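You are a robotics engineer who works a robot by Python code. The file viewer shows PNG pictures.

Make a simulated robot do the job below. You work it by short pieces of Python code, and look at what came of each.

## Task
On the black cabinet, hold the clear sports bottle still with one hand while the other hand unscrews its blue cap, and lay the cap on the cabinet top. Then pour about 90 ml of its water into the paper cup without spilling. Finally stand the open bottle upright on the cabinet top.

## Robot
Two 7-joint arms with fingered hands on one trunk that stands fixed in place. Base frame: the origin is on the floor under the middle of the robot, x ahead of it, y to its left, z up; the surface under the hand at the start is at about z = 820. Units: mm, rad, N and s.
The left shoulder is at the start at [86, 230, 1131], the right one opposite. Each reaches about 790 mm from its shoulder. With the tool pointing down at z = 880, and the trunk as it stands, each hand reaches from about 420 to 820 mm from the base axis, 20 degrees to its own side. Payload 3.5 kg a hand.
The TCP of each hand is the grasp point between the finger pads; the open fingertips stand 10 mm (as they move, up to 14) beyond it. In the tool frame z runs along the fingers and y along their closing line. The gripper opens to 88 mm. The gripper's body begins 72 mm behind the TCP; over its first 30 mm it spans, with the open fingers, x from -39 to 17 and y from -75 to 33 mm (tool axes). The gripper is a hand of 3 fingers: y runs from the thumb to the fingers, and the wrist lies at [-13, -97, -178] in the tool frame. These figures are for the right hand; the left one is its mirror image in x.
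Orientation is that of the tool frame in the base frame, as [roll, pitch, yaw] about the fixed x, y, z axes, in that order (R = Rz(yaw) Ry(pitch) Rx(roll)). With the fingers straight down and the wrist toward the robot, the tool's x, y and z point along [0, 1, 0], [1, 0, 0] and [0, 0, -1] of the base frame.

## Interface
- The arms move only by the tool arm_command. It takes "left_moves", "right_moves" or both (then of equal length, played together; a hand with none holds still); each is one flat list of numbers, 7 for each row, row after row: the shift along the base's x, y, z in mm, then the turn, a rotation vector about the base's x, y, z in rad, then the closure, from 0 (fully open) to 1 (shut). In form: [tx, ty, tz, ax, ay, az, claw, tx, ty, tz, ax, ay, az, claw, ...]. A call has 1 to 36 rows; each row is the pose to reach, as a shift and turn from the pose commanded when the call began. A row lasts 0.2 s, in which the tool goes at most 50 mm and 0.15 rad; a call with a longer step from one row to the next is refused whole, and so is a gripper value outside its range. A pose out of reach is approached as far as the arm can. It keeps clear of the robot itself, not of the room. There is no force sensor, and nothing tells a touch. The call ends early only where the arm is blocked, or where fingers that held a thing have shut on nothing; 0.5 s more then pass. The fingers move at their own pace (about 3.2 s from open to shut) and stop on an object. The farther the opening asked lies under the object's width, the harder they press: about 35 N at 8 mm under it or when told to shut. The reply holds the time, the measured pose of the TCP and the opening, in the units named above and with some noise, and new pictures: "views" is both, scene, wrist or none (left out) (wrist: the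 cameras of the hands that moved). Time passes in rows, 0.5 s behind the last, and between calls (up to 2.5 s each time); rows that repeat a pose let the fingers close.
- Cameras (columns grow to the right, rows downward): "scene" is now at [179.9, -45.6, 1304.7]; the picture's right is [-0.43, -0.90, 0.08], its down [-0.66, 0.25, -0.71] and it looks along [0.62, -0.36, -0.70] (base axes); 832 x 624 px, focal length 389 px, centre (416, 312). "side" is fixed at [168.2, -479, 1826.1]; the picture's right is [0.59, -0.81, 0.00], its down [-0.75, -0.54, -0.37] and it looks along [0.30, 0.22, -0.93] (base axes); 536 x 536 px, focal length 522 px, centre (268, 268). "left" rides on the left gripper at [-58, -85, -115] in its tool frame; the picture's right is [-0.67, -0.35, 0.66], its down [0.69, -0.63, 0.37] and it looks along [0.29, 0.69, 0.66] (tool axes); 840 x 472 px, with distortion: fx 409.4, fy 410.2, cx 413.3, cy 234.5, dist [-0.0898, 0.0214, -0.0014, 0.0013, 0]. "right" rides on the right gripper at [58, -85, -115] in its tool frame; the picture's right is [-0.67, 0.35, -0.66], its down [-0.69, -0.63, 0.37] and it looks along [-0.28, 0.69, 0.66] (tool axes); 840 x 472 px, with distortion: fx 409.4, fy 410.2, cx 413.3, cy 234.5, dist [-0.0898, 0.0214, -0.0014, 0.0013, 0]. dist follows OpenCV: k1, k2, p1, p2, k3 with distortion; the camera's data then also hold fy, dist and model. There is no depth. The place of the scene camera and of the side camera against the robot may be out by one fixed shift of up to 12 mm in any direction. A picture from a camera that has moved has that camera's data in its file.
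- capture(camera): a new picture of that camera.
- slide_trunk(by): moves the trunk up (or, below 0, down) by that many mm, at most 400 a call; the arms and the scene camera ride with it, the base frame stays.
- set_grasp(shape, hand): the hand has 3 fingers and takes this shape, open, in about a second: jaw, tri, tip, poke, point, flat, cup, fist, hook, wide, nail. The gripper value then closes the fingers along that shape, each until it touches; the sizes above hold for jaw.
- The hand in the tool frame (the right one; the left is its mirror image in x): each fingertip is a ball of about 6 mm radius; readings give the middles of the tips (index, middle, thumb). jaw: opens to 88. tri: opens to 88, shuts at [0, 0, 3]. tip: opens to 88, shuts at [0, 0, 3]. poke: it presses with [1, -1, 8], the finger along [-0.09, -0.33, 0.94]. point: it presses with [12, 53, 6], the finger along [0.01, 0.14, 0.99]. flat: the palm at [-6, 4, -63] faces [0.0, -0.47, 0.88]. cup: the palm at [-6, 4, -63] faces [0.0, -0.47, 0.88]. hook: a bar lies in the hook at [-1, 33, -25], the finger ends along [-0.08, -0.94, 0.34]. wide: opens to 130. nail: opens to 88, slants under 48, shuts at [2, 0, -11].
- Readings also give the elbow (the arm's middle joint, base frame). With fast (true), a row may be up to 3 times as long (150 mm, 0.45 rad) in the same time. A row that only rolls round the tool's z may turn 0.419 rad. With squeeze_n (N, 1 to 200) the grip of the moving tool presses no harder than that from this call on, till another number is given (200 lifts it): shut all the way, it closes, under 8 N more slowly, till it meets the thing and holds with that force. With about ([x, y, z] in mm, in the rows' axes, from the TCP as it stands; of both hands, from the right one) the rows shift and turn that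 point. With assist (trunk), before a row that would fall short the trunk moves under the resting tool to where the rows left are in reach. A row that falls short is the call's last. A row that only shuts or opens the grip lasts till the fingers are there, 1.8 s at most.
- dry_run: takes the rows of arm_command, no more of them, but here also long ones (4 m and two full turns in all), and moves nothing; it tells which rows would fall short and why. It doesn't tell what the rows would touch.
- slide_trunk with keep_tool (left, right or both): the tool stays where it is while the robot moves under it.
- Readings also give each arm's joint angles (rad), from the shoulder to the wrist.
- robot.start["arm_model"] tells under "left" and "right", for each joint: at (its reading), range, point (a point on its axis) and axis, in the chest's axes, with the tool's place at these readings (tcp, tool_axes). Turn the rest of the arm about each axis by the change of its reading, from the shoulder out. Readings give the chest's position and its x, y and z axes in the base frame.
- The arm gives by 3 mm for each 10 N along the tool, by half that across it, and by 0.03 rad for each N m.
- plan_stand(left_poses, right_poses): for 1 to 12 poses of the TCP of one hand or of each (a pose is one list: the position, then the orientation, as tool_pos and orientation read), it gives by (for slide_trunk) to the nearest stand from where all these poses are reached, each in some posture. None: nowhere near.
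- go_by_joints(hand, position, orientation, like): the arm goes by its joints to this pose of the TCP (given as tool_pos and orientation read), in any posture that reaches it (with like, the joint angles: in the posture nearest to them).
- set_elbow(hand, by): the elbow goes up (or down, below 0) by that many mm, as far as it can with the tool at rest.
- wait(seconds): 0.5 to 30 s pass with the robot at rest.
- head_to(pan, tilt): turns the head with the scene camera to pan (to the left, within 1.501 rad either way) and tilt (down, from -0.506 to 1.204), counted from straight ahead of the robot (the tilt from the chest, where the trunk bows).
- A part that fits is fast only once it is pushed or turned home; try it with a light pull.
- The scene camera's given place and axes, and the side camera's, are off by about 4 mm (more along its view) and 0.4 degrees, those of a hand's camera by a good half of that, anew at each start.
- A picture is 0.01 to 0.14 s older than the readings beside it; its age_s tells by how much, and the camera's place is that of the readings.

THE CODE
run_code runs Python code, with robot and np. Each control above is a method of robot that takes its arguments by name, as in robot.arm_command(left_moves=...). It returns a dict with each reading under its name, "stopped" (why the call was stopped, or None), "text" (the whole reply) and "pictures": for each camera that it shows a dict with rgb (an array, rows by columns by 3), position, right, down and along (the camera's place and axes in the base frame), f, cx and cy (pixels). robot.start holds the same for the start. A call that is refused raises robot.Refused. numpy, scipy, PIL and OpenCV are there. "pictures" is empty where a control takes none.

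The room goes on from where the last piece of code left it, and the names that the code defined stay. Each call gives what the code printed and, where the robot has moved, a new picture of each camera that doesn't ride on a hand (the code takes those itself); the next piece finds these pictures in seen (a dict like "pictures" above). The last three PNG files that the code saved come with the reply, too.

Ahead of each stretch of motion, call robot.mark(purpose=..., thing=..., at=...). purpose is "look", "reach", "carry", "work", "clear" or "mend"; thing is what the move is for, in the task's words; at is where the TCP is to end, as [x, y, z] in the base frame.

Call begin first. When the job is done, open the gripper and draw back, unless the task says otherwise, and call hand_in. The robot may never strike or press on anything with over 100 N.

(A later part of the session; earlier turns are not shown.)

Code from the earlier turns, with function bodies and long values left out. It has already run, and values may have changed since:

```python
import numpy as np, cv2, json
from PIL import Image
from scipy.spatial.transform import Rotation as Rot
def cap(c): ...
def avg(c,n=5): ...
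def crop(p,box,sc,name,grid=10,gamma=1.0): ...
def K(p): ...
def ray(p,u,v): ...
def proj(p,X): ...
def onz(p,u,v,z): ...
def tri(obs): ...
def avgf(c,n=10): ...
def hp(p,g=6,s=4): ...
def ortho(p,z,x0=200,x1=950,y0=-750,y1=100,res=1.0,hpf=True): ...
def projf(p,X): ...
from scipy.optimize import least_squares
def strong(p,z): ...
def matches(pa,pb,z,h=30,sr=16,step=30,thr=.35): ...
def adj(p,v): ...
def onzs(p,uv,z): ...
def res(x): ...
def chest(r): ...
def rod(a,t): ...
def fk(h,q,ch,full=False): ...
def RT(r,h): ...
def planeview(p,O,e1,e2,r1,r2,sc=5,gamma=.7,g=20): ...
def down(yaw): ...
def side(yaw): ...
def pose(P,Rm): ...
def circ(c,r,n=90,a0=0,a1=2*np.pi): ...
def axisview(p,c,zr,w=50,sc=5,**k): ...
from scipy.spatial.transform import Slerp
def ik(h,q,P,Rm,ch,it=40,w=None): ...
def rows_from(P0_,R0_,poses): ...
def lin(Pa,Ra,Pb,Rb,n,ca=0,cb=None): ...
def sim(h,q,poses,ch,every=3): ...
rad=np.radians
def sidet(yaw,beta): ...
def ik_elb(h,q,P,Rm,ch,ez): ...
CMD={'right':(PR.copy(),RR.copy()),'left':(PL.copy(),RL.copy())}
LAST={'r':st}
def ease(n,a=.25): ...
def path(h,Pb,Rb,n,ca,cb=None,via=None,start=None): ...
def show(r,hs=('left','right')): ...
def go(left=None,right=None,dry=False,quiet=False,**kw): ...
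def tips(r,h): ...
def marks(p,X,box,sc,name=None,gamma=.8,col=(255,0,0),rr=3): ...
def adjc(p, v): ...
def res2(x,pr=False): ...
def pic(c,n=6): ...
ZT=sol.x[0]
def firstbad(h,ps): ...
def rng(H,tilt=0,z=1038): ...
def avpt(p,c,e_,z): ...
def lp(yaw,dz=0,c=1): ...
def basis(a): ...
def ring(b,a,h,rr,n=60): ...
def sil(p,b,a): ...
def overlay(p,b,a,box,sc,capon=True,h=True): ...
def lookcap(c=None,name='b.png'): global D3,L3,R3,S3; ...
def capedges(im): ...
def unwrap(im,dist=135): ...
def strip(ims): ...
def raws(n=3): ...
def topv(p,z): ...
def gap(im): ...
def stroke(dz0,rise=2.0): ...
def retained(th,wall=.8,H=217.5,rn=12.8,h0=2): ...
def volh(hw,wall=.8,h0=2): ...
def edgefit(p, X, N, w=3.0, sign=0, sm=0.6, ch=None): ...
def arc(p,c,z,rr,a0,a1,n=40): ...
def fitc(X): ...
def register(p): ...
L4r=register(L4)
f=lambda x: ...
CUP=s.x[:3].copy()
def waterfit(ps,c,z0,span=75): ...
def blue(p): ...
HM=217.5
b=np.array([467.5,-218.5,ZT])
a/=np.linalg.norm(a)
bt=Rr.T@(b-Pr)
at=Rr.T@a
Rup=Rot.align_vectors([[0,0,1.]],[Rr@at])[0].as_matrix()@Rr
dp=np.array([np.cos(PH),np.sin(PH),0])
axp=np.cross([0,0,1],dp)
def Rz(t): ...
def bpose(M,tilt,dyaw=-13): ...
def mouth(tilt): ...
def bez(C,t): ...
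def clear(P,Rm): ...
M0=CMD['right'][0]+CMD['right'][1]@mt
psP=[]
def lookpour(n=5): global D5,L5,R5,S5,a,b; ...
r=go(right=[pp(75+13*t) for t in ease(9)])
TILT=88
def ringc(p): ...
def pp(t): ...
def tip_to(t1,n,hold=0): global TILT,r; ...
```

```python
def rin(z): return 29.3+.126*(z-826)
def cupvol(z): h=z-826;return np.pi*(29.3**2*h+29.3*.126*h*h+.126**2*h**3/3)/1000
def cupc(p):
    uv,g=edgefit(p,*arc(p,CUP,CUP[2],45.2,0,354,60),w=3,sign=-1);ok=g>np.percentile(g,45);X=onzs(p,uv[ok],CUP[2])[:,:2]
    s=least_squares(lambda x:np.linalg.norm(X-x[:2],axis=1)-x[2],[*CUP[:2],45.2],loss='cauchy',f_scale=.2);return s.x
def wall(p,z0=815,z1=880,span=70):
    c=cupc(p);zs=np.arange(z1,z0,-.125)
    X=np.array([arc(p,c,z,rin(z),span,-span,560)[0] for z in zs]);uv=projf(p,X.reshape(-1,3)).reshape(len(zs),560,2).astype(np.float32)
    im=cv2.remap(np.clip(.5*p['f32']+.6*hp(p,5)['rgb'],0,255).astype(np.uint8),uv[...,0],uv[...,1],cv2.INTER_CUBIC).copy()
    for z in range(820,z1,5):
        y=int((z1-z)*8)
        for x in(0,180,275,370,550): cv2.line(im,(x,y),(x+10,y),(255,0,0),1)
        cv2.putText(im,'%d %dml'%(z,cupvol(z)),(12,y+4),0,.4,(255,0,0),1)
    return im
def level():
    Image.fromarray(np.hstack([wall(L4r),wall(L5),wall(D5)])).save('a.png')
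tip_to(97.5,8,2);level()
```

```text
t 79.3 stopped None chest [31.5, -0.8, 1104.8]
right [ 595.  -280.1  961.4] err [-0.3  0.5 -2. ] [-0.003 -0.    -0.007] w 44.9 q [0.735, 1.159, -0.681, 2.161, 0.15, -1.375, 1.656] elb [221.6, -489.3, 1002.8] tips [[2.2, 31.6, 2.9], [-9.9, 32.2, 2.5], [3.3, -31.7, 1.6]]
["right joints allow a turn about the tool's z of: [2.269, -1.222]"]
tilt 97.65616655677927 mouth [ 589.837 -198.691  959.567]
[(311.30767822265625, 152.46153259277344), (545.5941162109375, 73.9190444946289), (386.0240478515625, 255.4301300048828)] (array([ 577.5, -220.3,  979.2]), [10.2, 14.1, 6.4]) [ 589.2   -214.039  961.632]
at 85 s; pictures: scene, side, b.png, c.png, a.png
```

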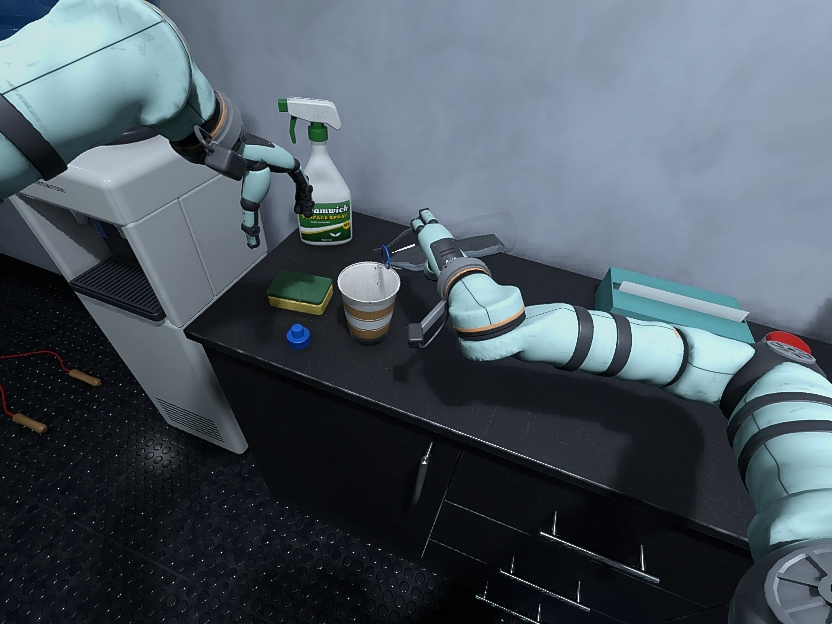

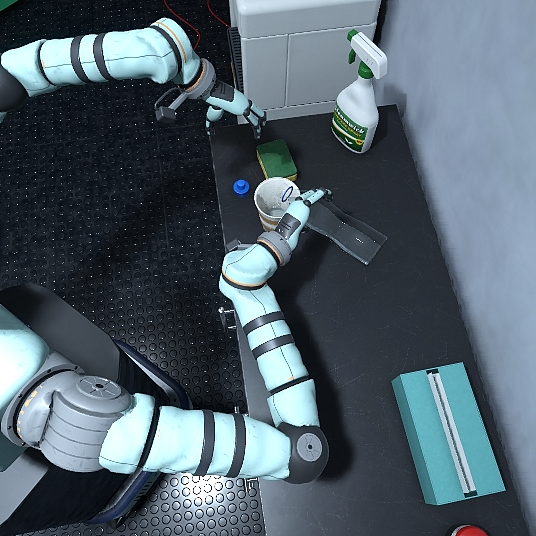

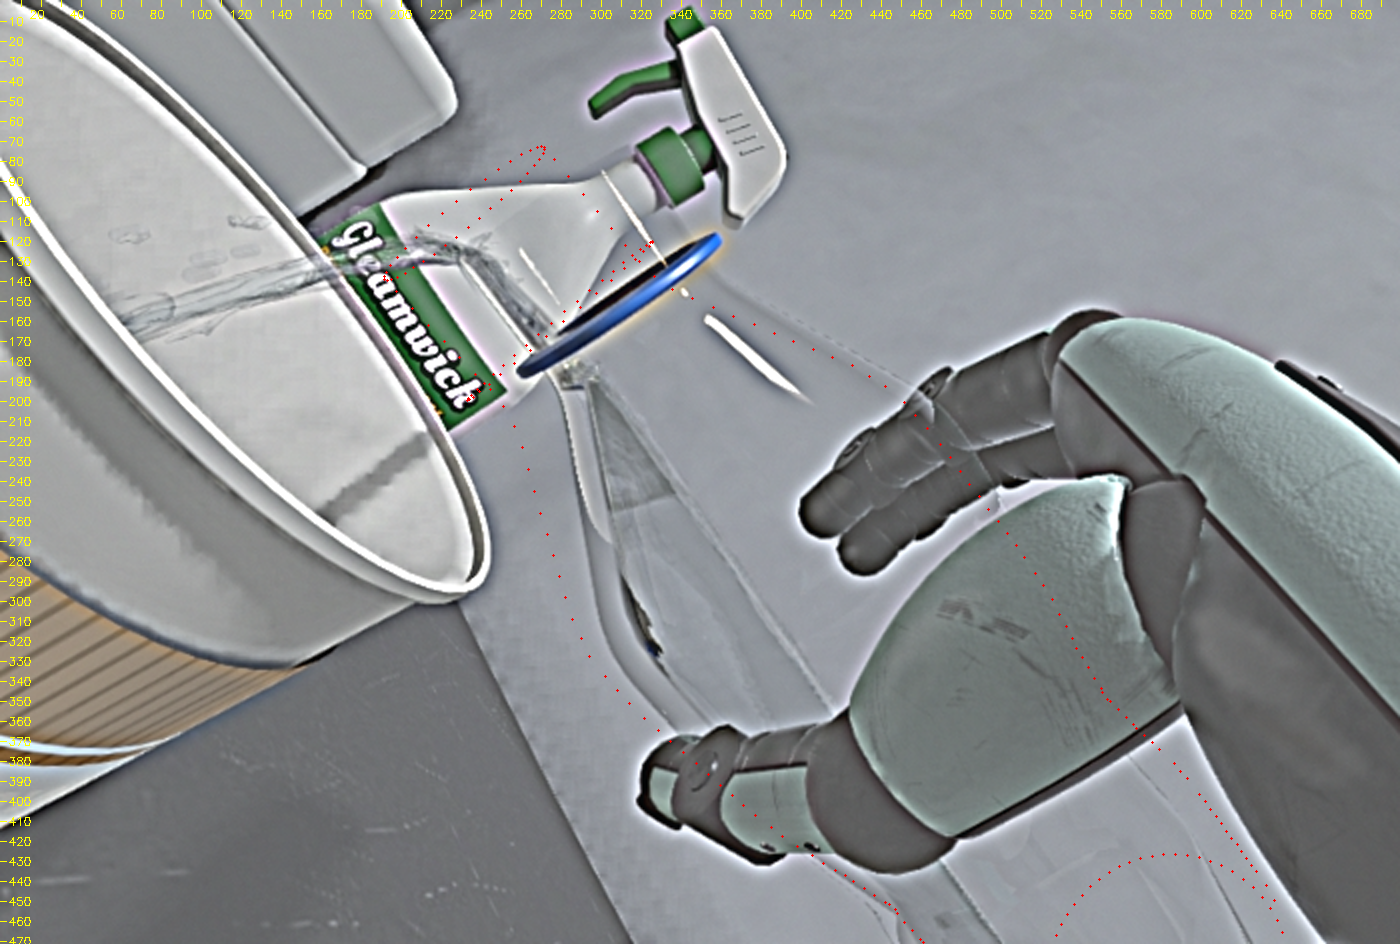

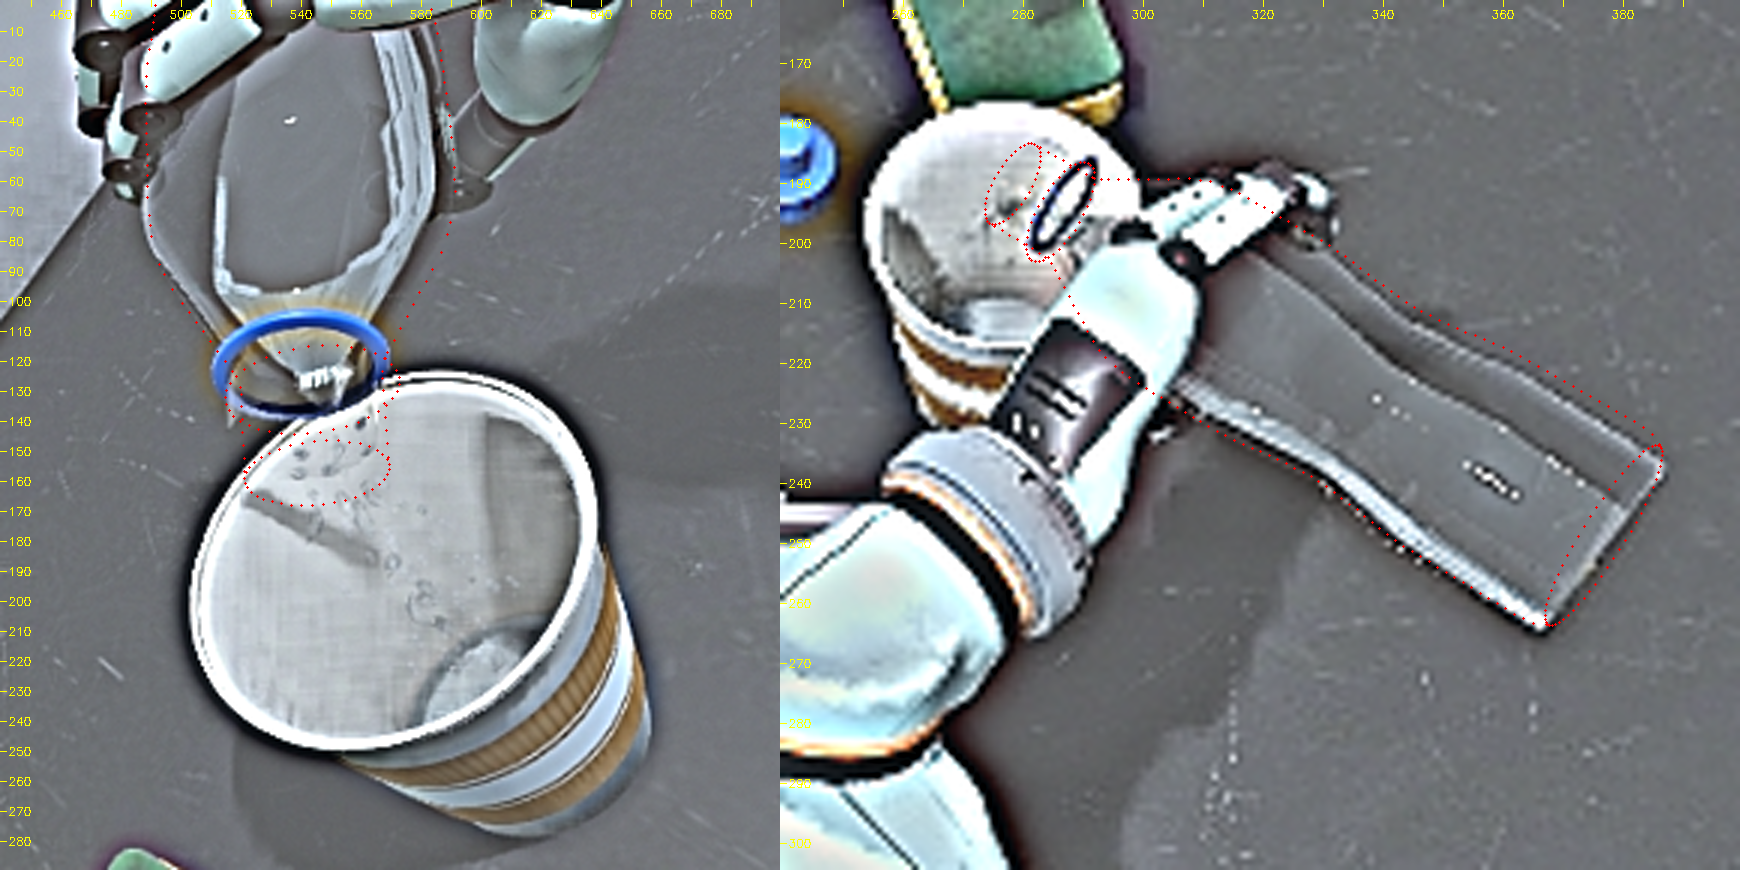

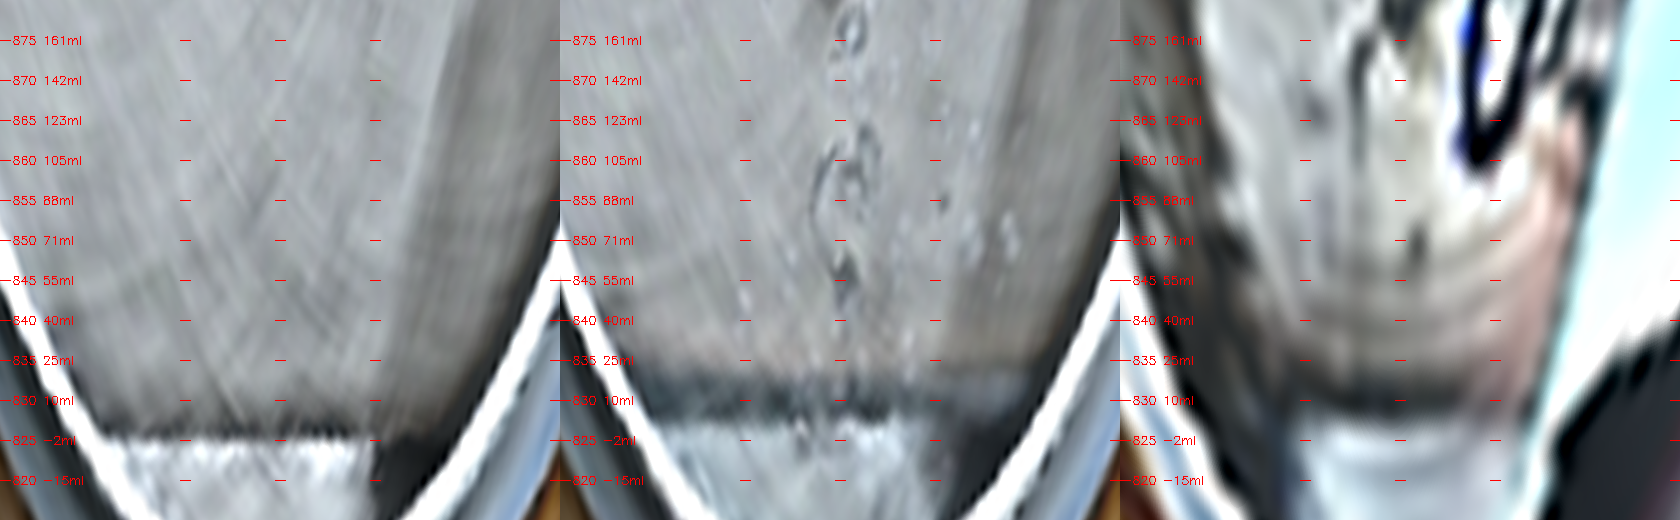

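```python
CC=cupc(L4r);ZS=np.arange(822,880,.25)
def wallprof(p,c=None):
    c=cupc(p) if c is None else c
    X=np.array([arc(p,c,z,rin(z),42,-25,60)[0] for z in ZS]);uv=projf(p,X.reshape(-1,3)).reshape(len(ZS),60,2).astype(np.float32)
    return cv2.remap(p['f32'].astype(np.float32),uv[...,0],uv[...,1],cv2.INTER_CUBIC)
W0=wallprof(L4r)
from scipy.ndimage import gaussian_filter1d as gf
def lev(p,pr=False):
    Wn=wallprof(p);q=np.median(np.log(Wn[...,0]/W0[...,0]),1);g=np.gradient(gf(q,2));g[ZS<829.5]=0
    k=g.argmax()
    if pr: print(np.c_[ZS,q,np.median(np.log(Wn[...,2]/Wn[...,0]),1)][::6].T.round(2))
    return ZS[k],round(cupvol(ZS[k]),1),round(g[k]*100,2)
L5=pic('left',1);print(lev(L5,True));Image.fromarray(wall(L5)).save('a.png')
```

```text
[[822.   823.5  825.   826.5  828.   829.5  831.   832.5  834.   835.5  837.   838.5  840.   841.5  843.   844.5  846.   847.5  849.   850.5  852.
  853.5  855.   856.5  858.   859.5  861.   862.5  864.   865.5  867.   868.5  870.   871.5  873.   874.5  876.   877.5  879.  ]
 [ -0.14  -0.18  -0.03   0.09  -0.12  -0.21  -0.22  -0.25  -0.16  -0.09  -0.07  -0.03  -0.03  -0.03  -0.03  -0.03  -0.03  -0.02  -0.02  -0.02  -0.01
   -0.02  -0.03  -0.03  -0.03  -0.03  -0.03  -0.03  -0.03  -0.03  -0.03  -0.04  -0.04  -0.04  -0.04  -0.04  -0.04  -0.04  -0.04]
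 [  0.2    0.2    0.2    0.2    0.22   0.22   0.22   0.21   0.17   0.14   0.12   0.12   0.11   0.11   0.12   0.11   0.11   0.11   0.11   0.11   0.11
    0.11   0.11   0.11   0.11   0.11   0.11   0.11   0.11   0.11   0.11   0.11   0.11   0.11   0.11   0.11   0.11   0.11   0.11]]
(np.float64(833.75), np.float64(21.6), np.float32(1.64))
at 88 s; pictures: a.png
```

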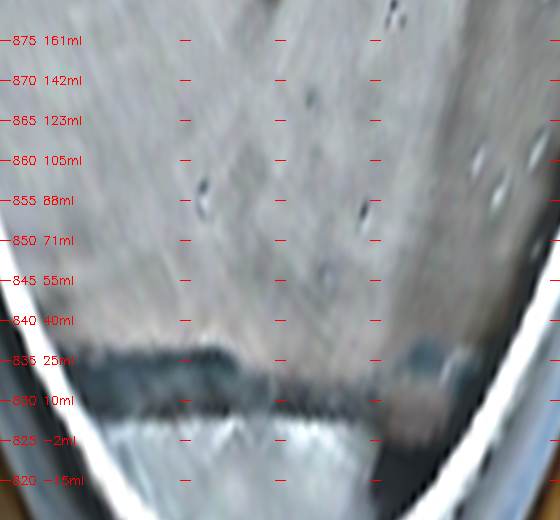

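```python
def lev(p):
    Wn=wallprof(p);q=np.log(Wn[...,2]/Wn[...,0]).mean(1)-.3*np.log(Wn[...,0]/W0[...,0]).mean(1)
    best=max(range(34,len(ZS)-24),key=lambda k:q[max(k-24,26):k].mean()-q[k:k+24].mean())
    hi=q[max(best-28,26):best-6].mean();lo=q[best+14:best+30].mean();k0=max(best-14,26)
    z=ZS[k0]+.25*np.clip((q[k0:best+14]-lo)/(hi-lo),-.2,1.2).sum()
    return round(float(z),1),round(float(cupvol(z)),1)
r=go(right=[pp(t) for t in np.linspace(97.5,100.3,6)[1:]]);TILT=100.3
FR=[];vs=[]
for i in range(14):
    p=pic('left',1);FR.append(p);z,v=lev(p);vs.append(v);print(z,v)
    if len(vs)>2 and np.median(vs[-3:])>=86:
        r=go(right=[pp(t) for t in(98,95,92)]);TILT=92;break
Image.fromarray(np.hstack([wall(p) for p in FR[-3:]])).save('a.png')
Image.fromarray(pic('right',1)['rgb']).save('b.png')
```

```text
t 91.9 stopped None chest [31.5, -0.8, 1104.8]
right [ 595.8 -279.2  967.6] err [0.4 0.5 0.8] [ 0.     0.002 -0.004] w 44.9 q [0.754, 1.164, -0.689, 2.168, 0.169, -1.396, 1.616] elb [223.3, -485.8, 1007.0] tips [[2.2, 31.6, 2.9], [-9.9, 32.2, 2.5], [3.3, -31.7, 1.6]]
["right joints allow a turn about the tool's z of: [2.443, -5.934]"]
839.5 38.6
841.5 44.6
842.3 47.3
843.4 50.5
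843.8 51.8
845.2 56.2
846.3 59.7
845.7 57.7
847.8 64.6
846.7 61.0
848.6 67.1
848.3 65.9
848.5 66.7
849.6 70.2
at 97 s; pictures: scene, side, a.png, b.png
```

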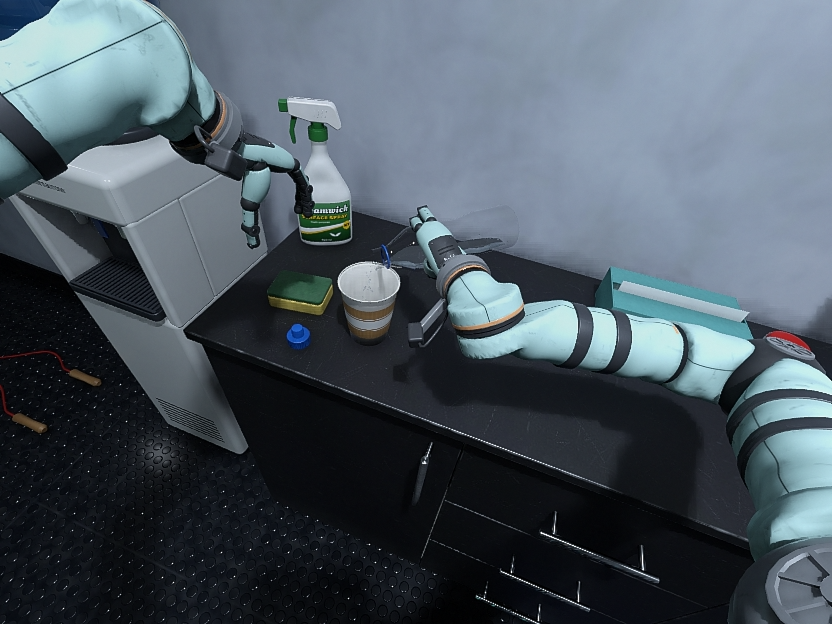

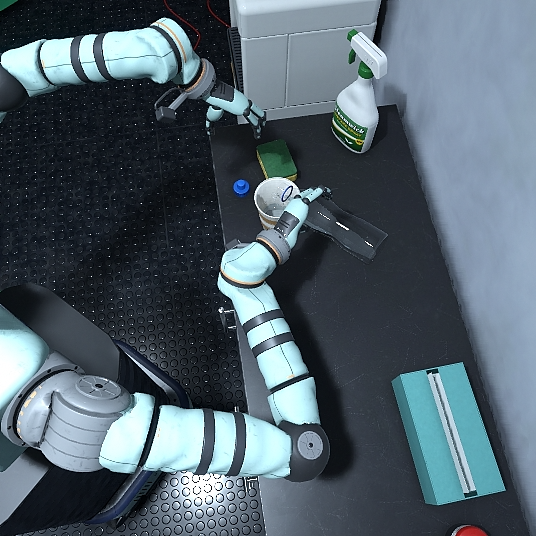

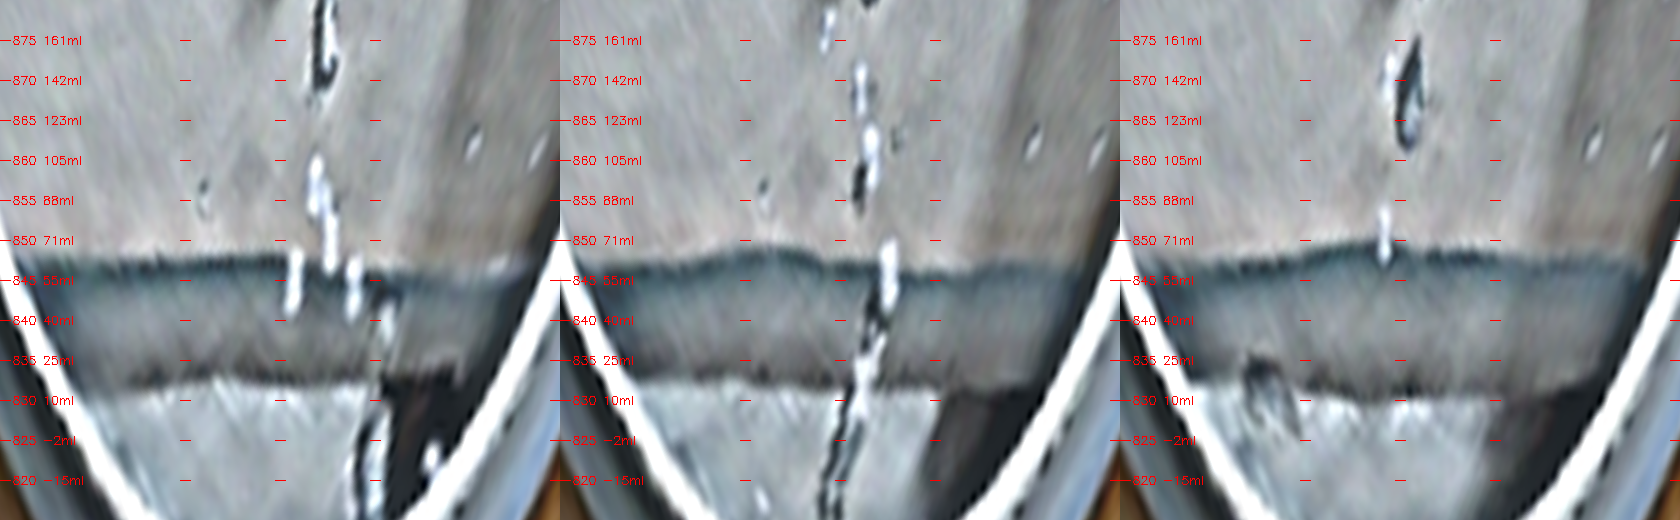

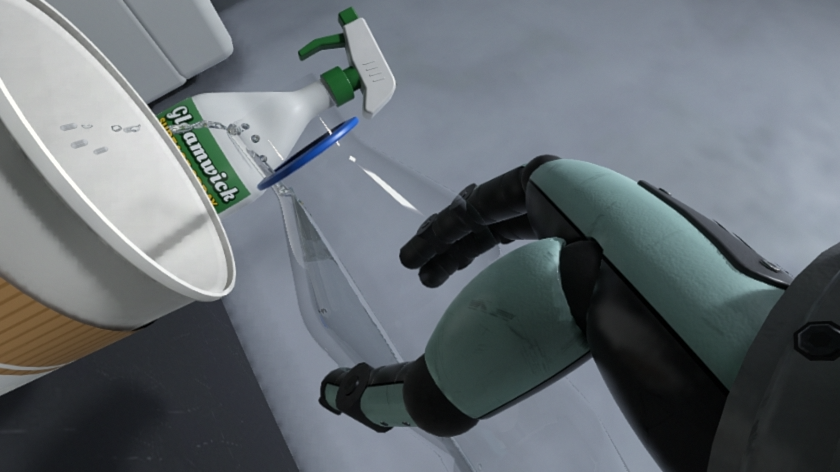

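```python
r=go(right=[pp(t) for t in (100.7,101.2,101.6)],quiet=True);TILT=101.6
FR=[];vs=[]
for i in range(26):
    p=pic('left',1);FR.append(p);z,v=lev(p);vs.append(v);print(z,v)
    if len(vs)>2 and np.mean(vs[-3:])>=90:
        r=go(right=[pp(t) for t in(100,97,94,91,89)]);TILT=89;break
L5=pic('left',4);print('now',lev(L5),TILT)
Image.fromarray(np.hstack([wall(p) for p in FR[-2:]+[L5]])).save('a.png')
Image.fromarray(pic('right',1)['rgb']).save('b.png')
```

```text
["right joints allow a turn about the tool's z of: [2.443, -5.76]"]
853.4 83.1
853.7 83.8
853.8 84.4
854.9 88.0
854.7 87.4
854.4 86.3
853.8 84.3
855.3 89.4
856.2 92.4
857.0 95.4
t 105.4 stopped None chest [31.3, -0.8, 1104.9]
right [ 594.  -281.4  954.6] err [-1.3  0.6  1. ] [-0.     0.003 -0.003] w 44.9 q [0.677, 1.15, -0.632, 2.149, 0.133, -1.312, 1.761] elb [212.0, -485.4, 995.5] tips [[2.2, 31.6, 2.9], [-9.9, 32.2, 2.5], [3.3, -31.7, 1.6]]
["right joints allow a turn about the tool's z of: [2.269, -1.222]"]
now (858.3, 99.6) 89
at 106 s; pictures: scene, side, a.png, b.png
```

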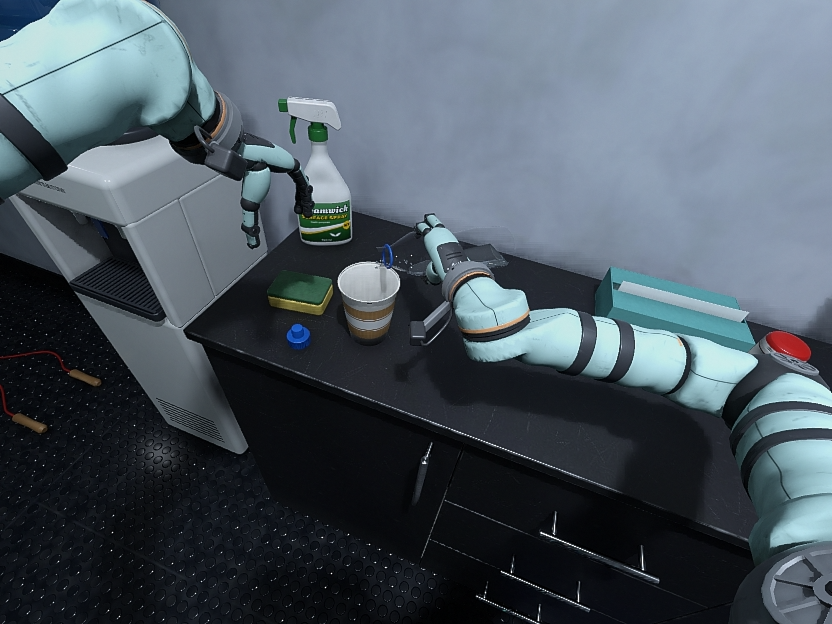

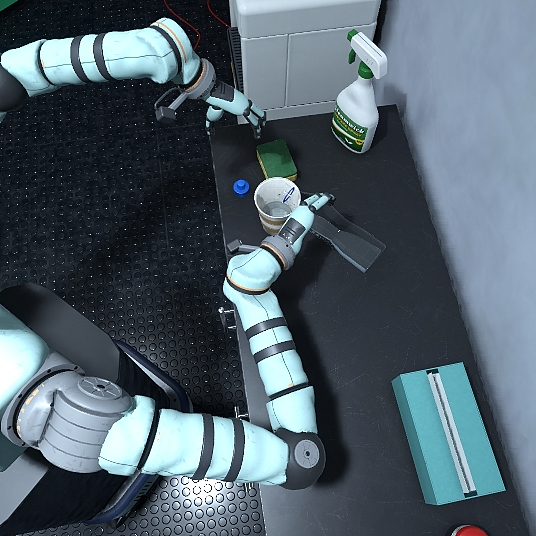

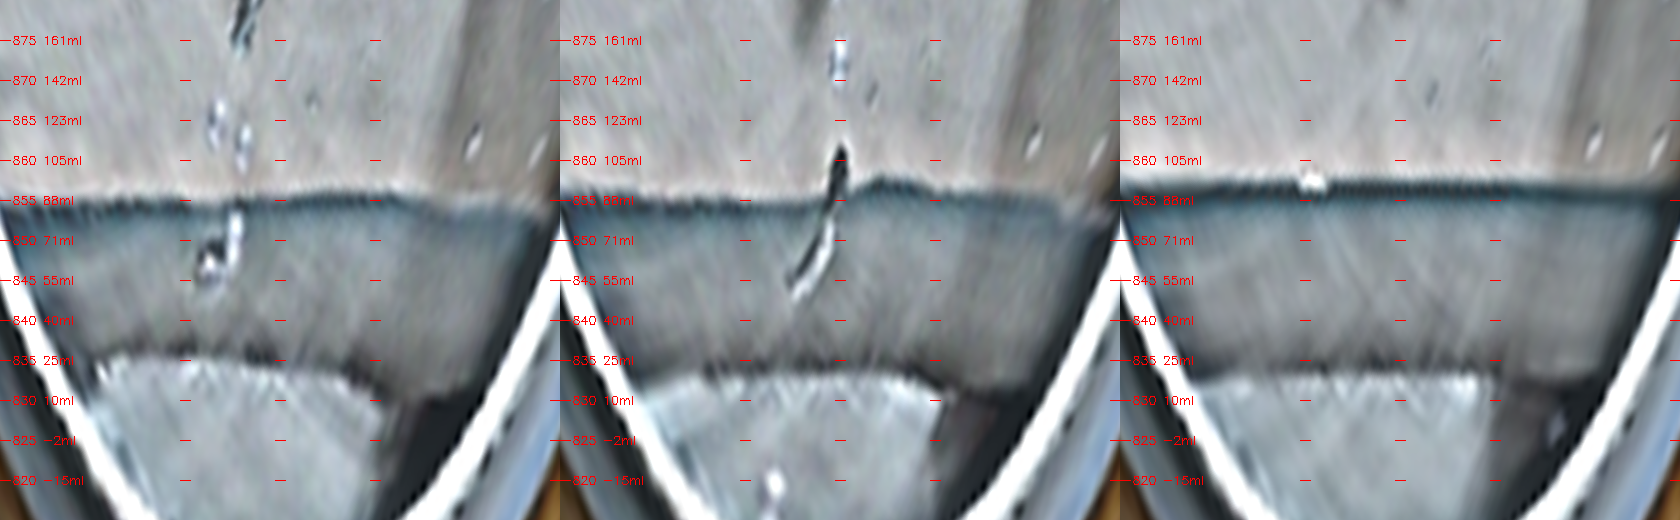

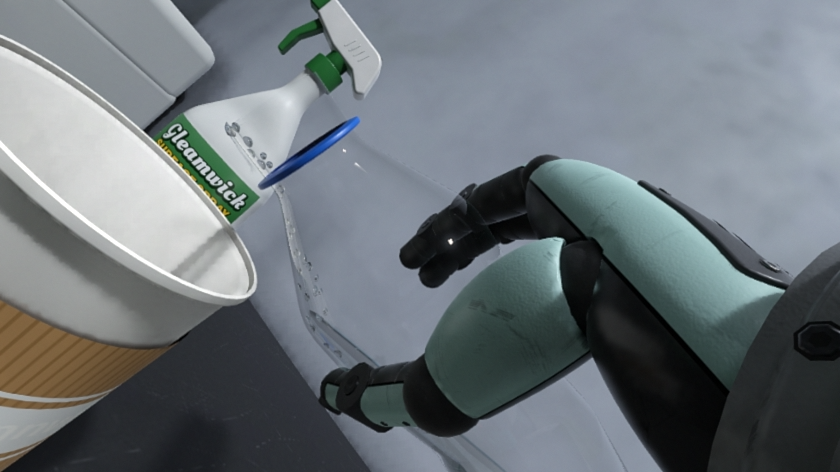

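```python
lookpour(8)
rc=tri([(R5,*ringc(R5)),(S5,*ringc(S5))]);print(rc,ringc(R5),ringc(S5))
c0=b+a*202+[0,-3,6];a1=rod(axp,rad(-5.5))@a
for it in range(3):
    E=[]
    for p,w in((R5,4),(L5,4),(S5,2.5)):
        X=ring(c0,a1,0,17.6,40);N=ring(c0,a1,0,18.6,40);uv,g=edgefit(p,X,N,w=w+2*(it==0),sign=-1,ch=blue(p));n=projf(p,N)-projf(p,X);l=np.linalg.norm(n,axis=1);E.append((p,uv,n/l[:,None],(l/l.max())**4))
    f=lambda x:np.concatenate([((projf(p,ring(x,a1,0,17.8,40))-uv)*n).sum(1)*w/(3 if p is R5 else 1) for p,uv,n,w in E])
    c0=least_squares(f,c0,loss='soft_l1').x
print(c0)
b1=c0-a1*202
Image.fromarray(overlay(S5,b1,a1,(365,215,535,295),9,capon=False)).save('a.png')
Image.fromarray(overlay(R5,b1,a1,(200,50,700,472),2.5,capon=False)).save('b.png')
Image.fromarray(overlay(D5,b1,a1,(265,170,400,285),9,capon=False)).save('c.png')
```

```text
tilt 89.0162111423513 mouth [ 588.584 -200.654  965.004]
(array([ 588.8, -220.2,  971.5]), [0.3, 0.3]) (310.5511779785156, 152.10440063476562) (387.5, 255.5)
[ 587.544 -216.018  971.705]
at 106 s; pictures: a.png, b.png, c.png
```

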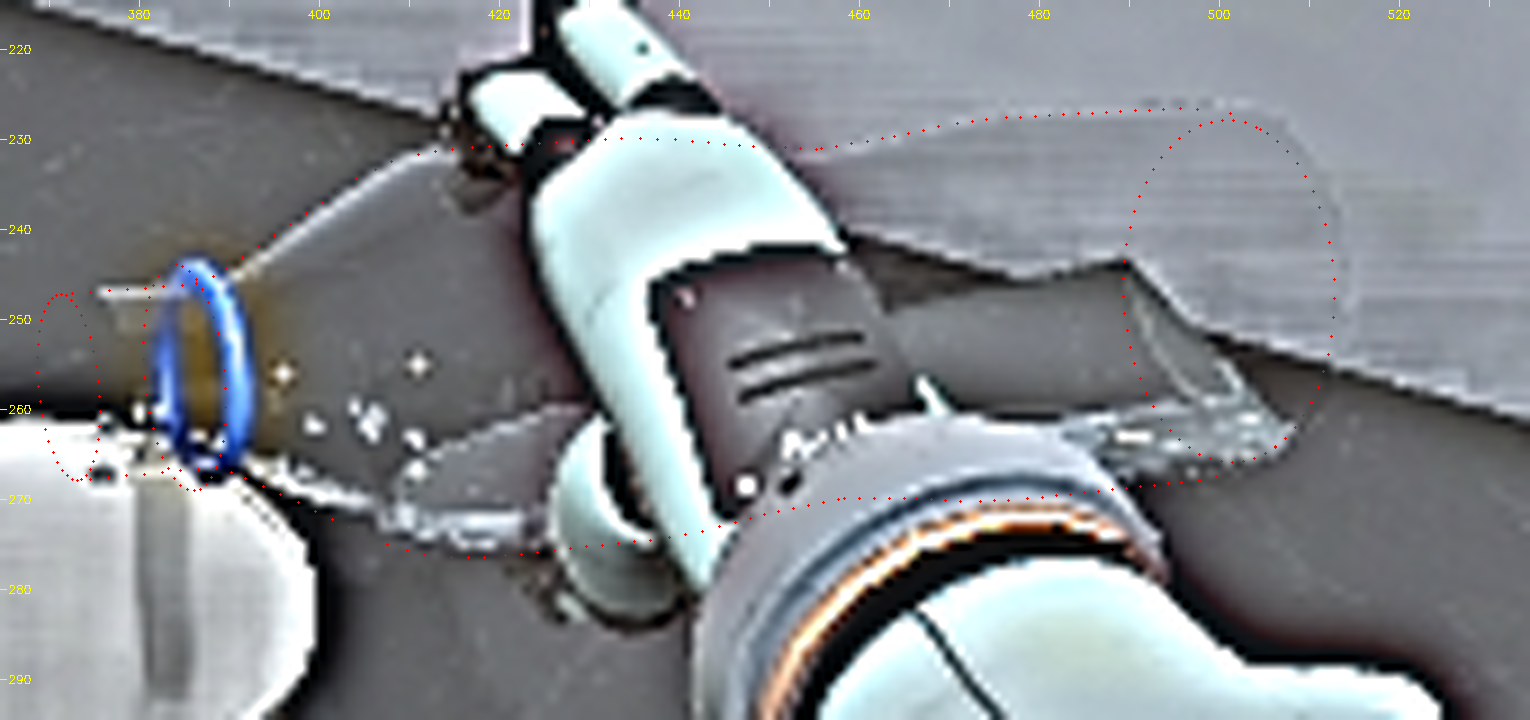

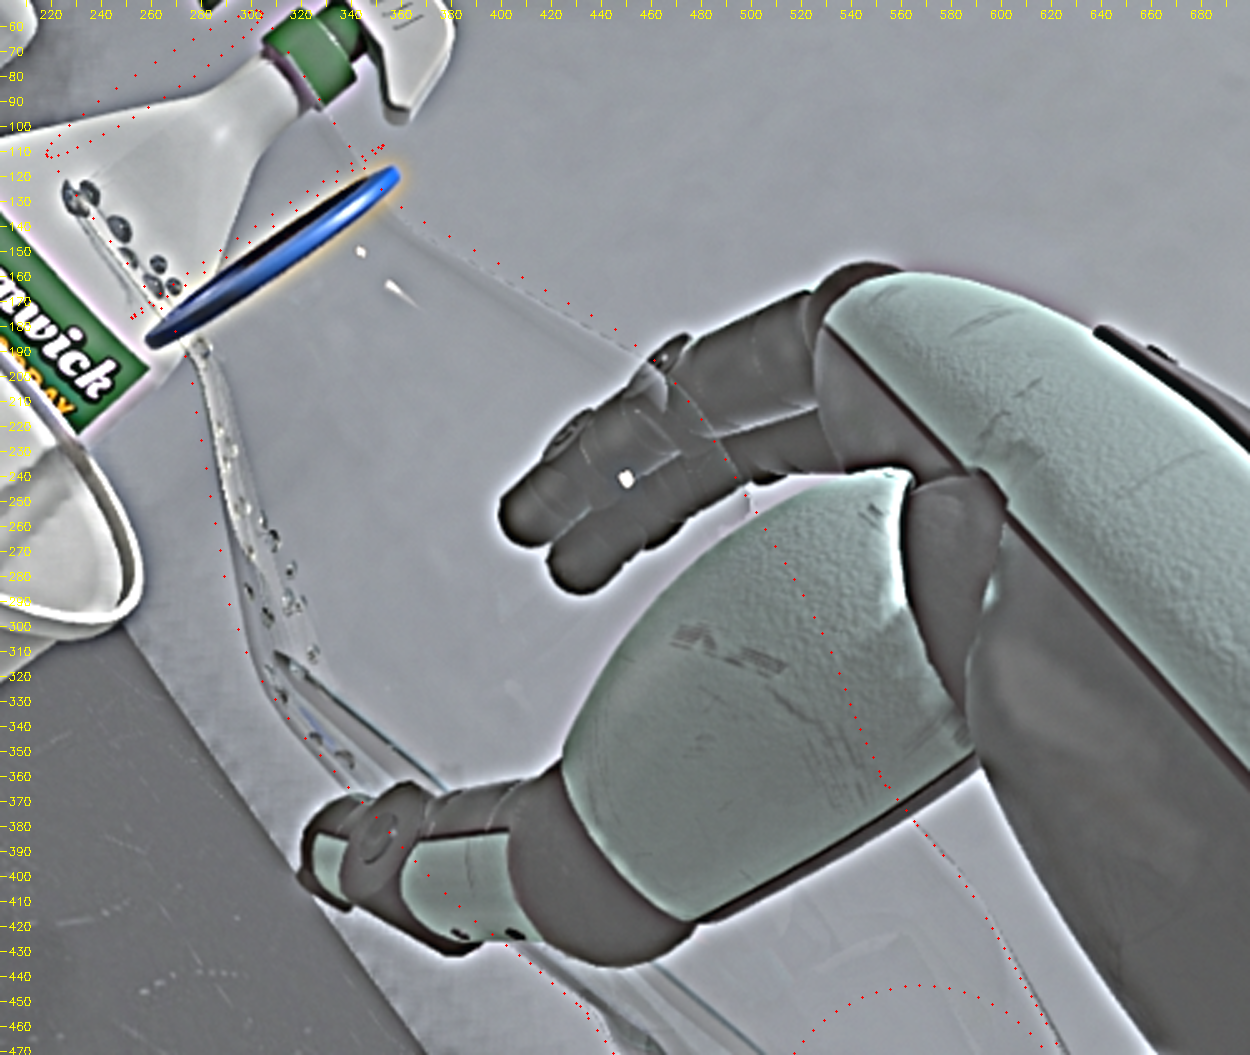

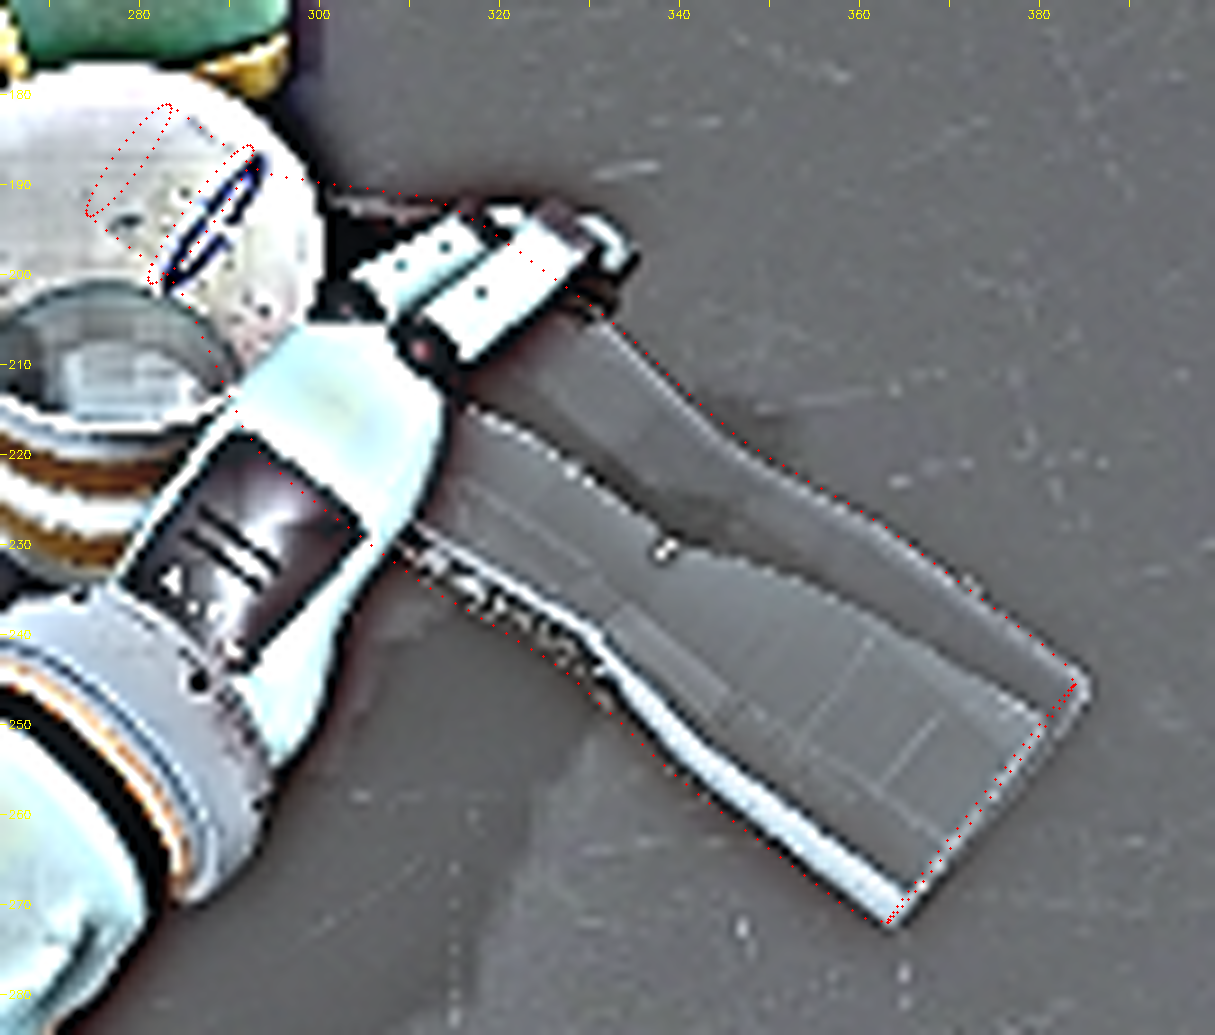

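```python
Pr,Rr=RT(r,'right');c0=np.array([588.5,-219.7,971.5]);a1=rod(axp,rad(.3))@a1
bt=Rr.T@(c0-a1*202-Pr);at=Rr.T@a1;mt=bt+at*HM;print(bt,at)
Rend=Rz(rad(-13))@Rup;Rend=Rot.align_vectors([[0,0,1.]],[Rend@at])[0].as_matrix()@Rend
BE=np.array([600,-345,ZT+1.0]);Pend=BE-Rend@bt
Pc,Rc=CMD['right'];sl=Slerp([0,1],Rot.from_matrix([Rc,Rend]))
ps=[]
for t in ease(22):
    u=min(1,t/.86);u=u+.35*u*u*(1-u)*2
    ps.append((bez([Pc,Pc+[0,0,15],(Pc+Pend)/2+[0,0,45],Pend+[0,0,45],Pend+[0,0,22],Pend],t),sl(min(u,1)).as_matrix(),1))
cl=np.array([clear(P,Rm) for P,Rm,c in ps]);print(cl.T)
sim('right',r['right_joint angles'],ps,chest(r),5);print(firstbad('right',ps))
assert cl[:,0].min()>=10 and cl[:,1].min()>20 and cl[:,2].min()>=1
robot.mark(purpose='carry',thing='open bottle',at=[float(v) for v in Pend])
r=go(right=ps)
R5=pic('right',5);D5=pic('side',5);S5=pic('scene',5);L5=pic('left',5)
b=np.r_[BE[:2],ZT];a=np.array([0,0,1.])
Image.fromarray(np.hstack([axisview(hp(p,4),BE,(780,1060),45,4,gamma=1,g=10) for p in (R5,S5,L5,D5)])).save('a.png')
```

```text
[-139.129   -6.48    10.655] [ 0.984  0.062 -0.166]
[[ 11.  13.  17.  22.  29.  39.  48.  57.  64.  70.  74.  76.  77.  78.  77.  76.  74.  74.  74.  74.  74.  74.]
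 [ 33.  33.  32.  33.  34.  37.  42.  48.  54.  59.  65.  69.  72.  74.  75.  75.  73.  71.  70.  68.  68.  67.]
 [ 96.  93.  89.  83.  76.  69.  62.  55.  49.  44.  40.  37.  33.  30.  27.  23.  19.  13.   9.   6.   4.   3.]
 [101. 103. 105. 110. 115. 122. 129. 136. 142. 145. 143. 139. 134. 128. 121. 114. 107. 101.  97.  94.  92.  91.]]
4 [ 597. -287.  967.] [ 0.61  1.17 -0.52  2.13  0.18 -1.19  1.93] 0.0 elb [ 201. -494.  994.] wr [ 399. -288. 1015.]
9 [ 603. -312.  990.] [ 0.46  1.15 -0.26  2.07  0.27 -0.92  2.24] 0.0 elb [ 171. -501.  981.] wr [ 404. -338. 1025.]
14 [ 607. -331.  986.] [ 0.35  1.02 -0.11  1.97  0.29 -0.69  2.42] 0.0 elb [ 153. -487.  944.] wr [ 409. -370. 1002.]
19 [ 608. -335.  963.] [ 0.32  0.94 -0.1   1.93  0.24 -0.6   2.44] 0.0 elb [ 145. -475.  923.] wr [ 410. -376.  974.]
21 [ 608. -335.  960.] [ 0.31  0.94 -0.1   1.92  0.23 -0.59  2.44] 0.0 elb [ 144. -474.  921.] wr [ 410. -376.  971.]
(None, '')
t 111.0 stopped None chest [31.5, -1.2, 1106.7]
right [ 609.6 -335.4  959.9] err [ 1.4 -0.3 -0.5] [-0.001  0.005 -0.004] w 44.3 q [0.312, 0.92, -0.087, 1.934, 0.25, -0.613, 2.41] elb [143.4, -475.2, 921.6] tips [[2.2, 31.6, 2.9], [-9.9, 32.2, 2.5], [3.3, -31.7, 1.6]]
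["right joints allow a turn about the tool's z of: [1.222, -5.76]"]
at 111 s; pictures: scene, side, a.png
```

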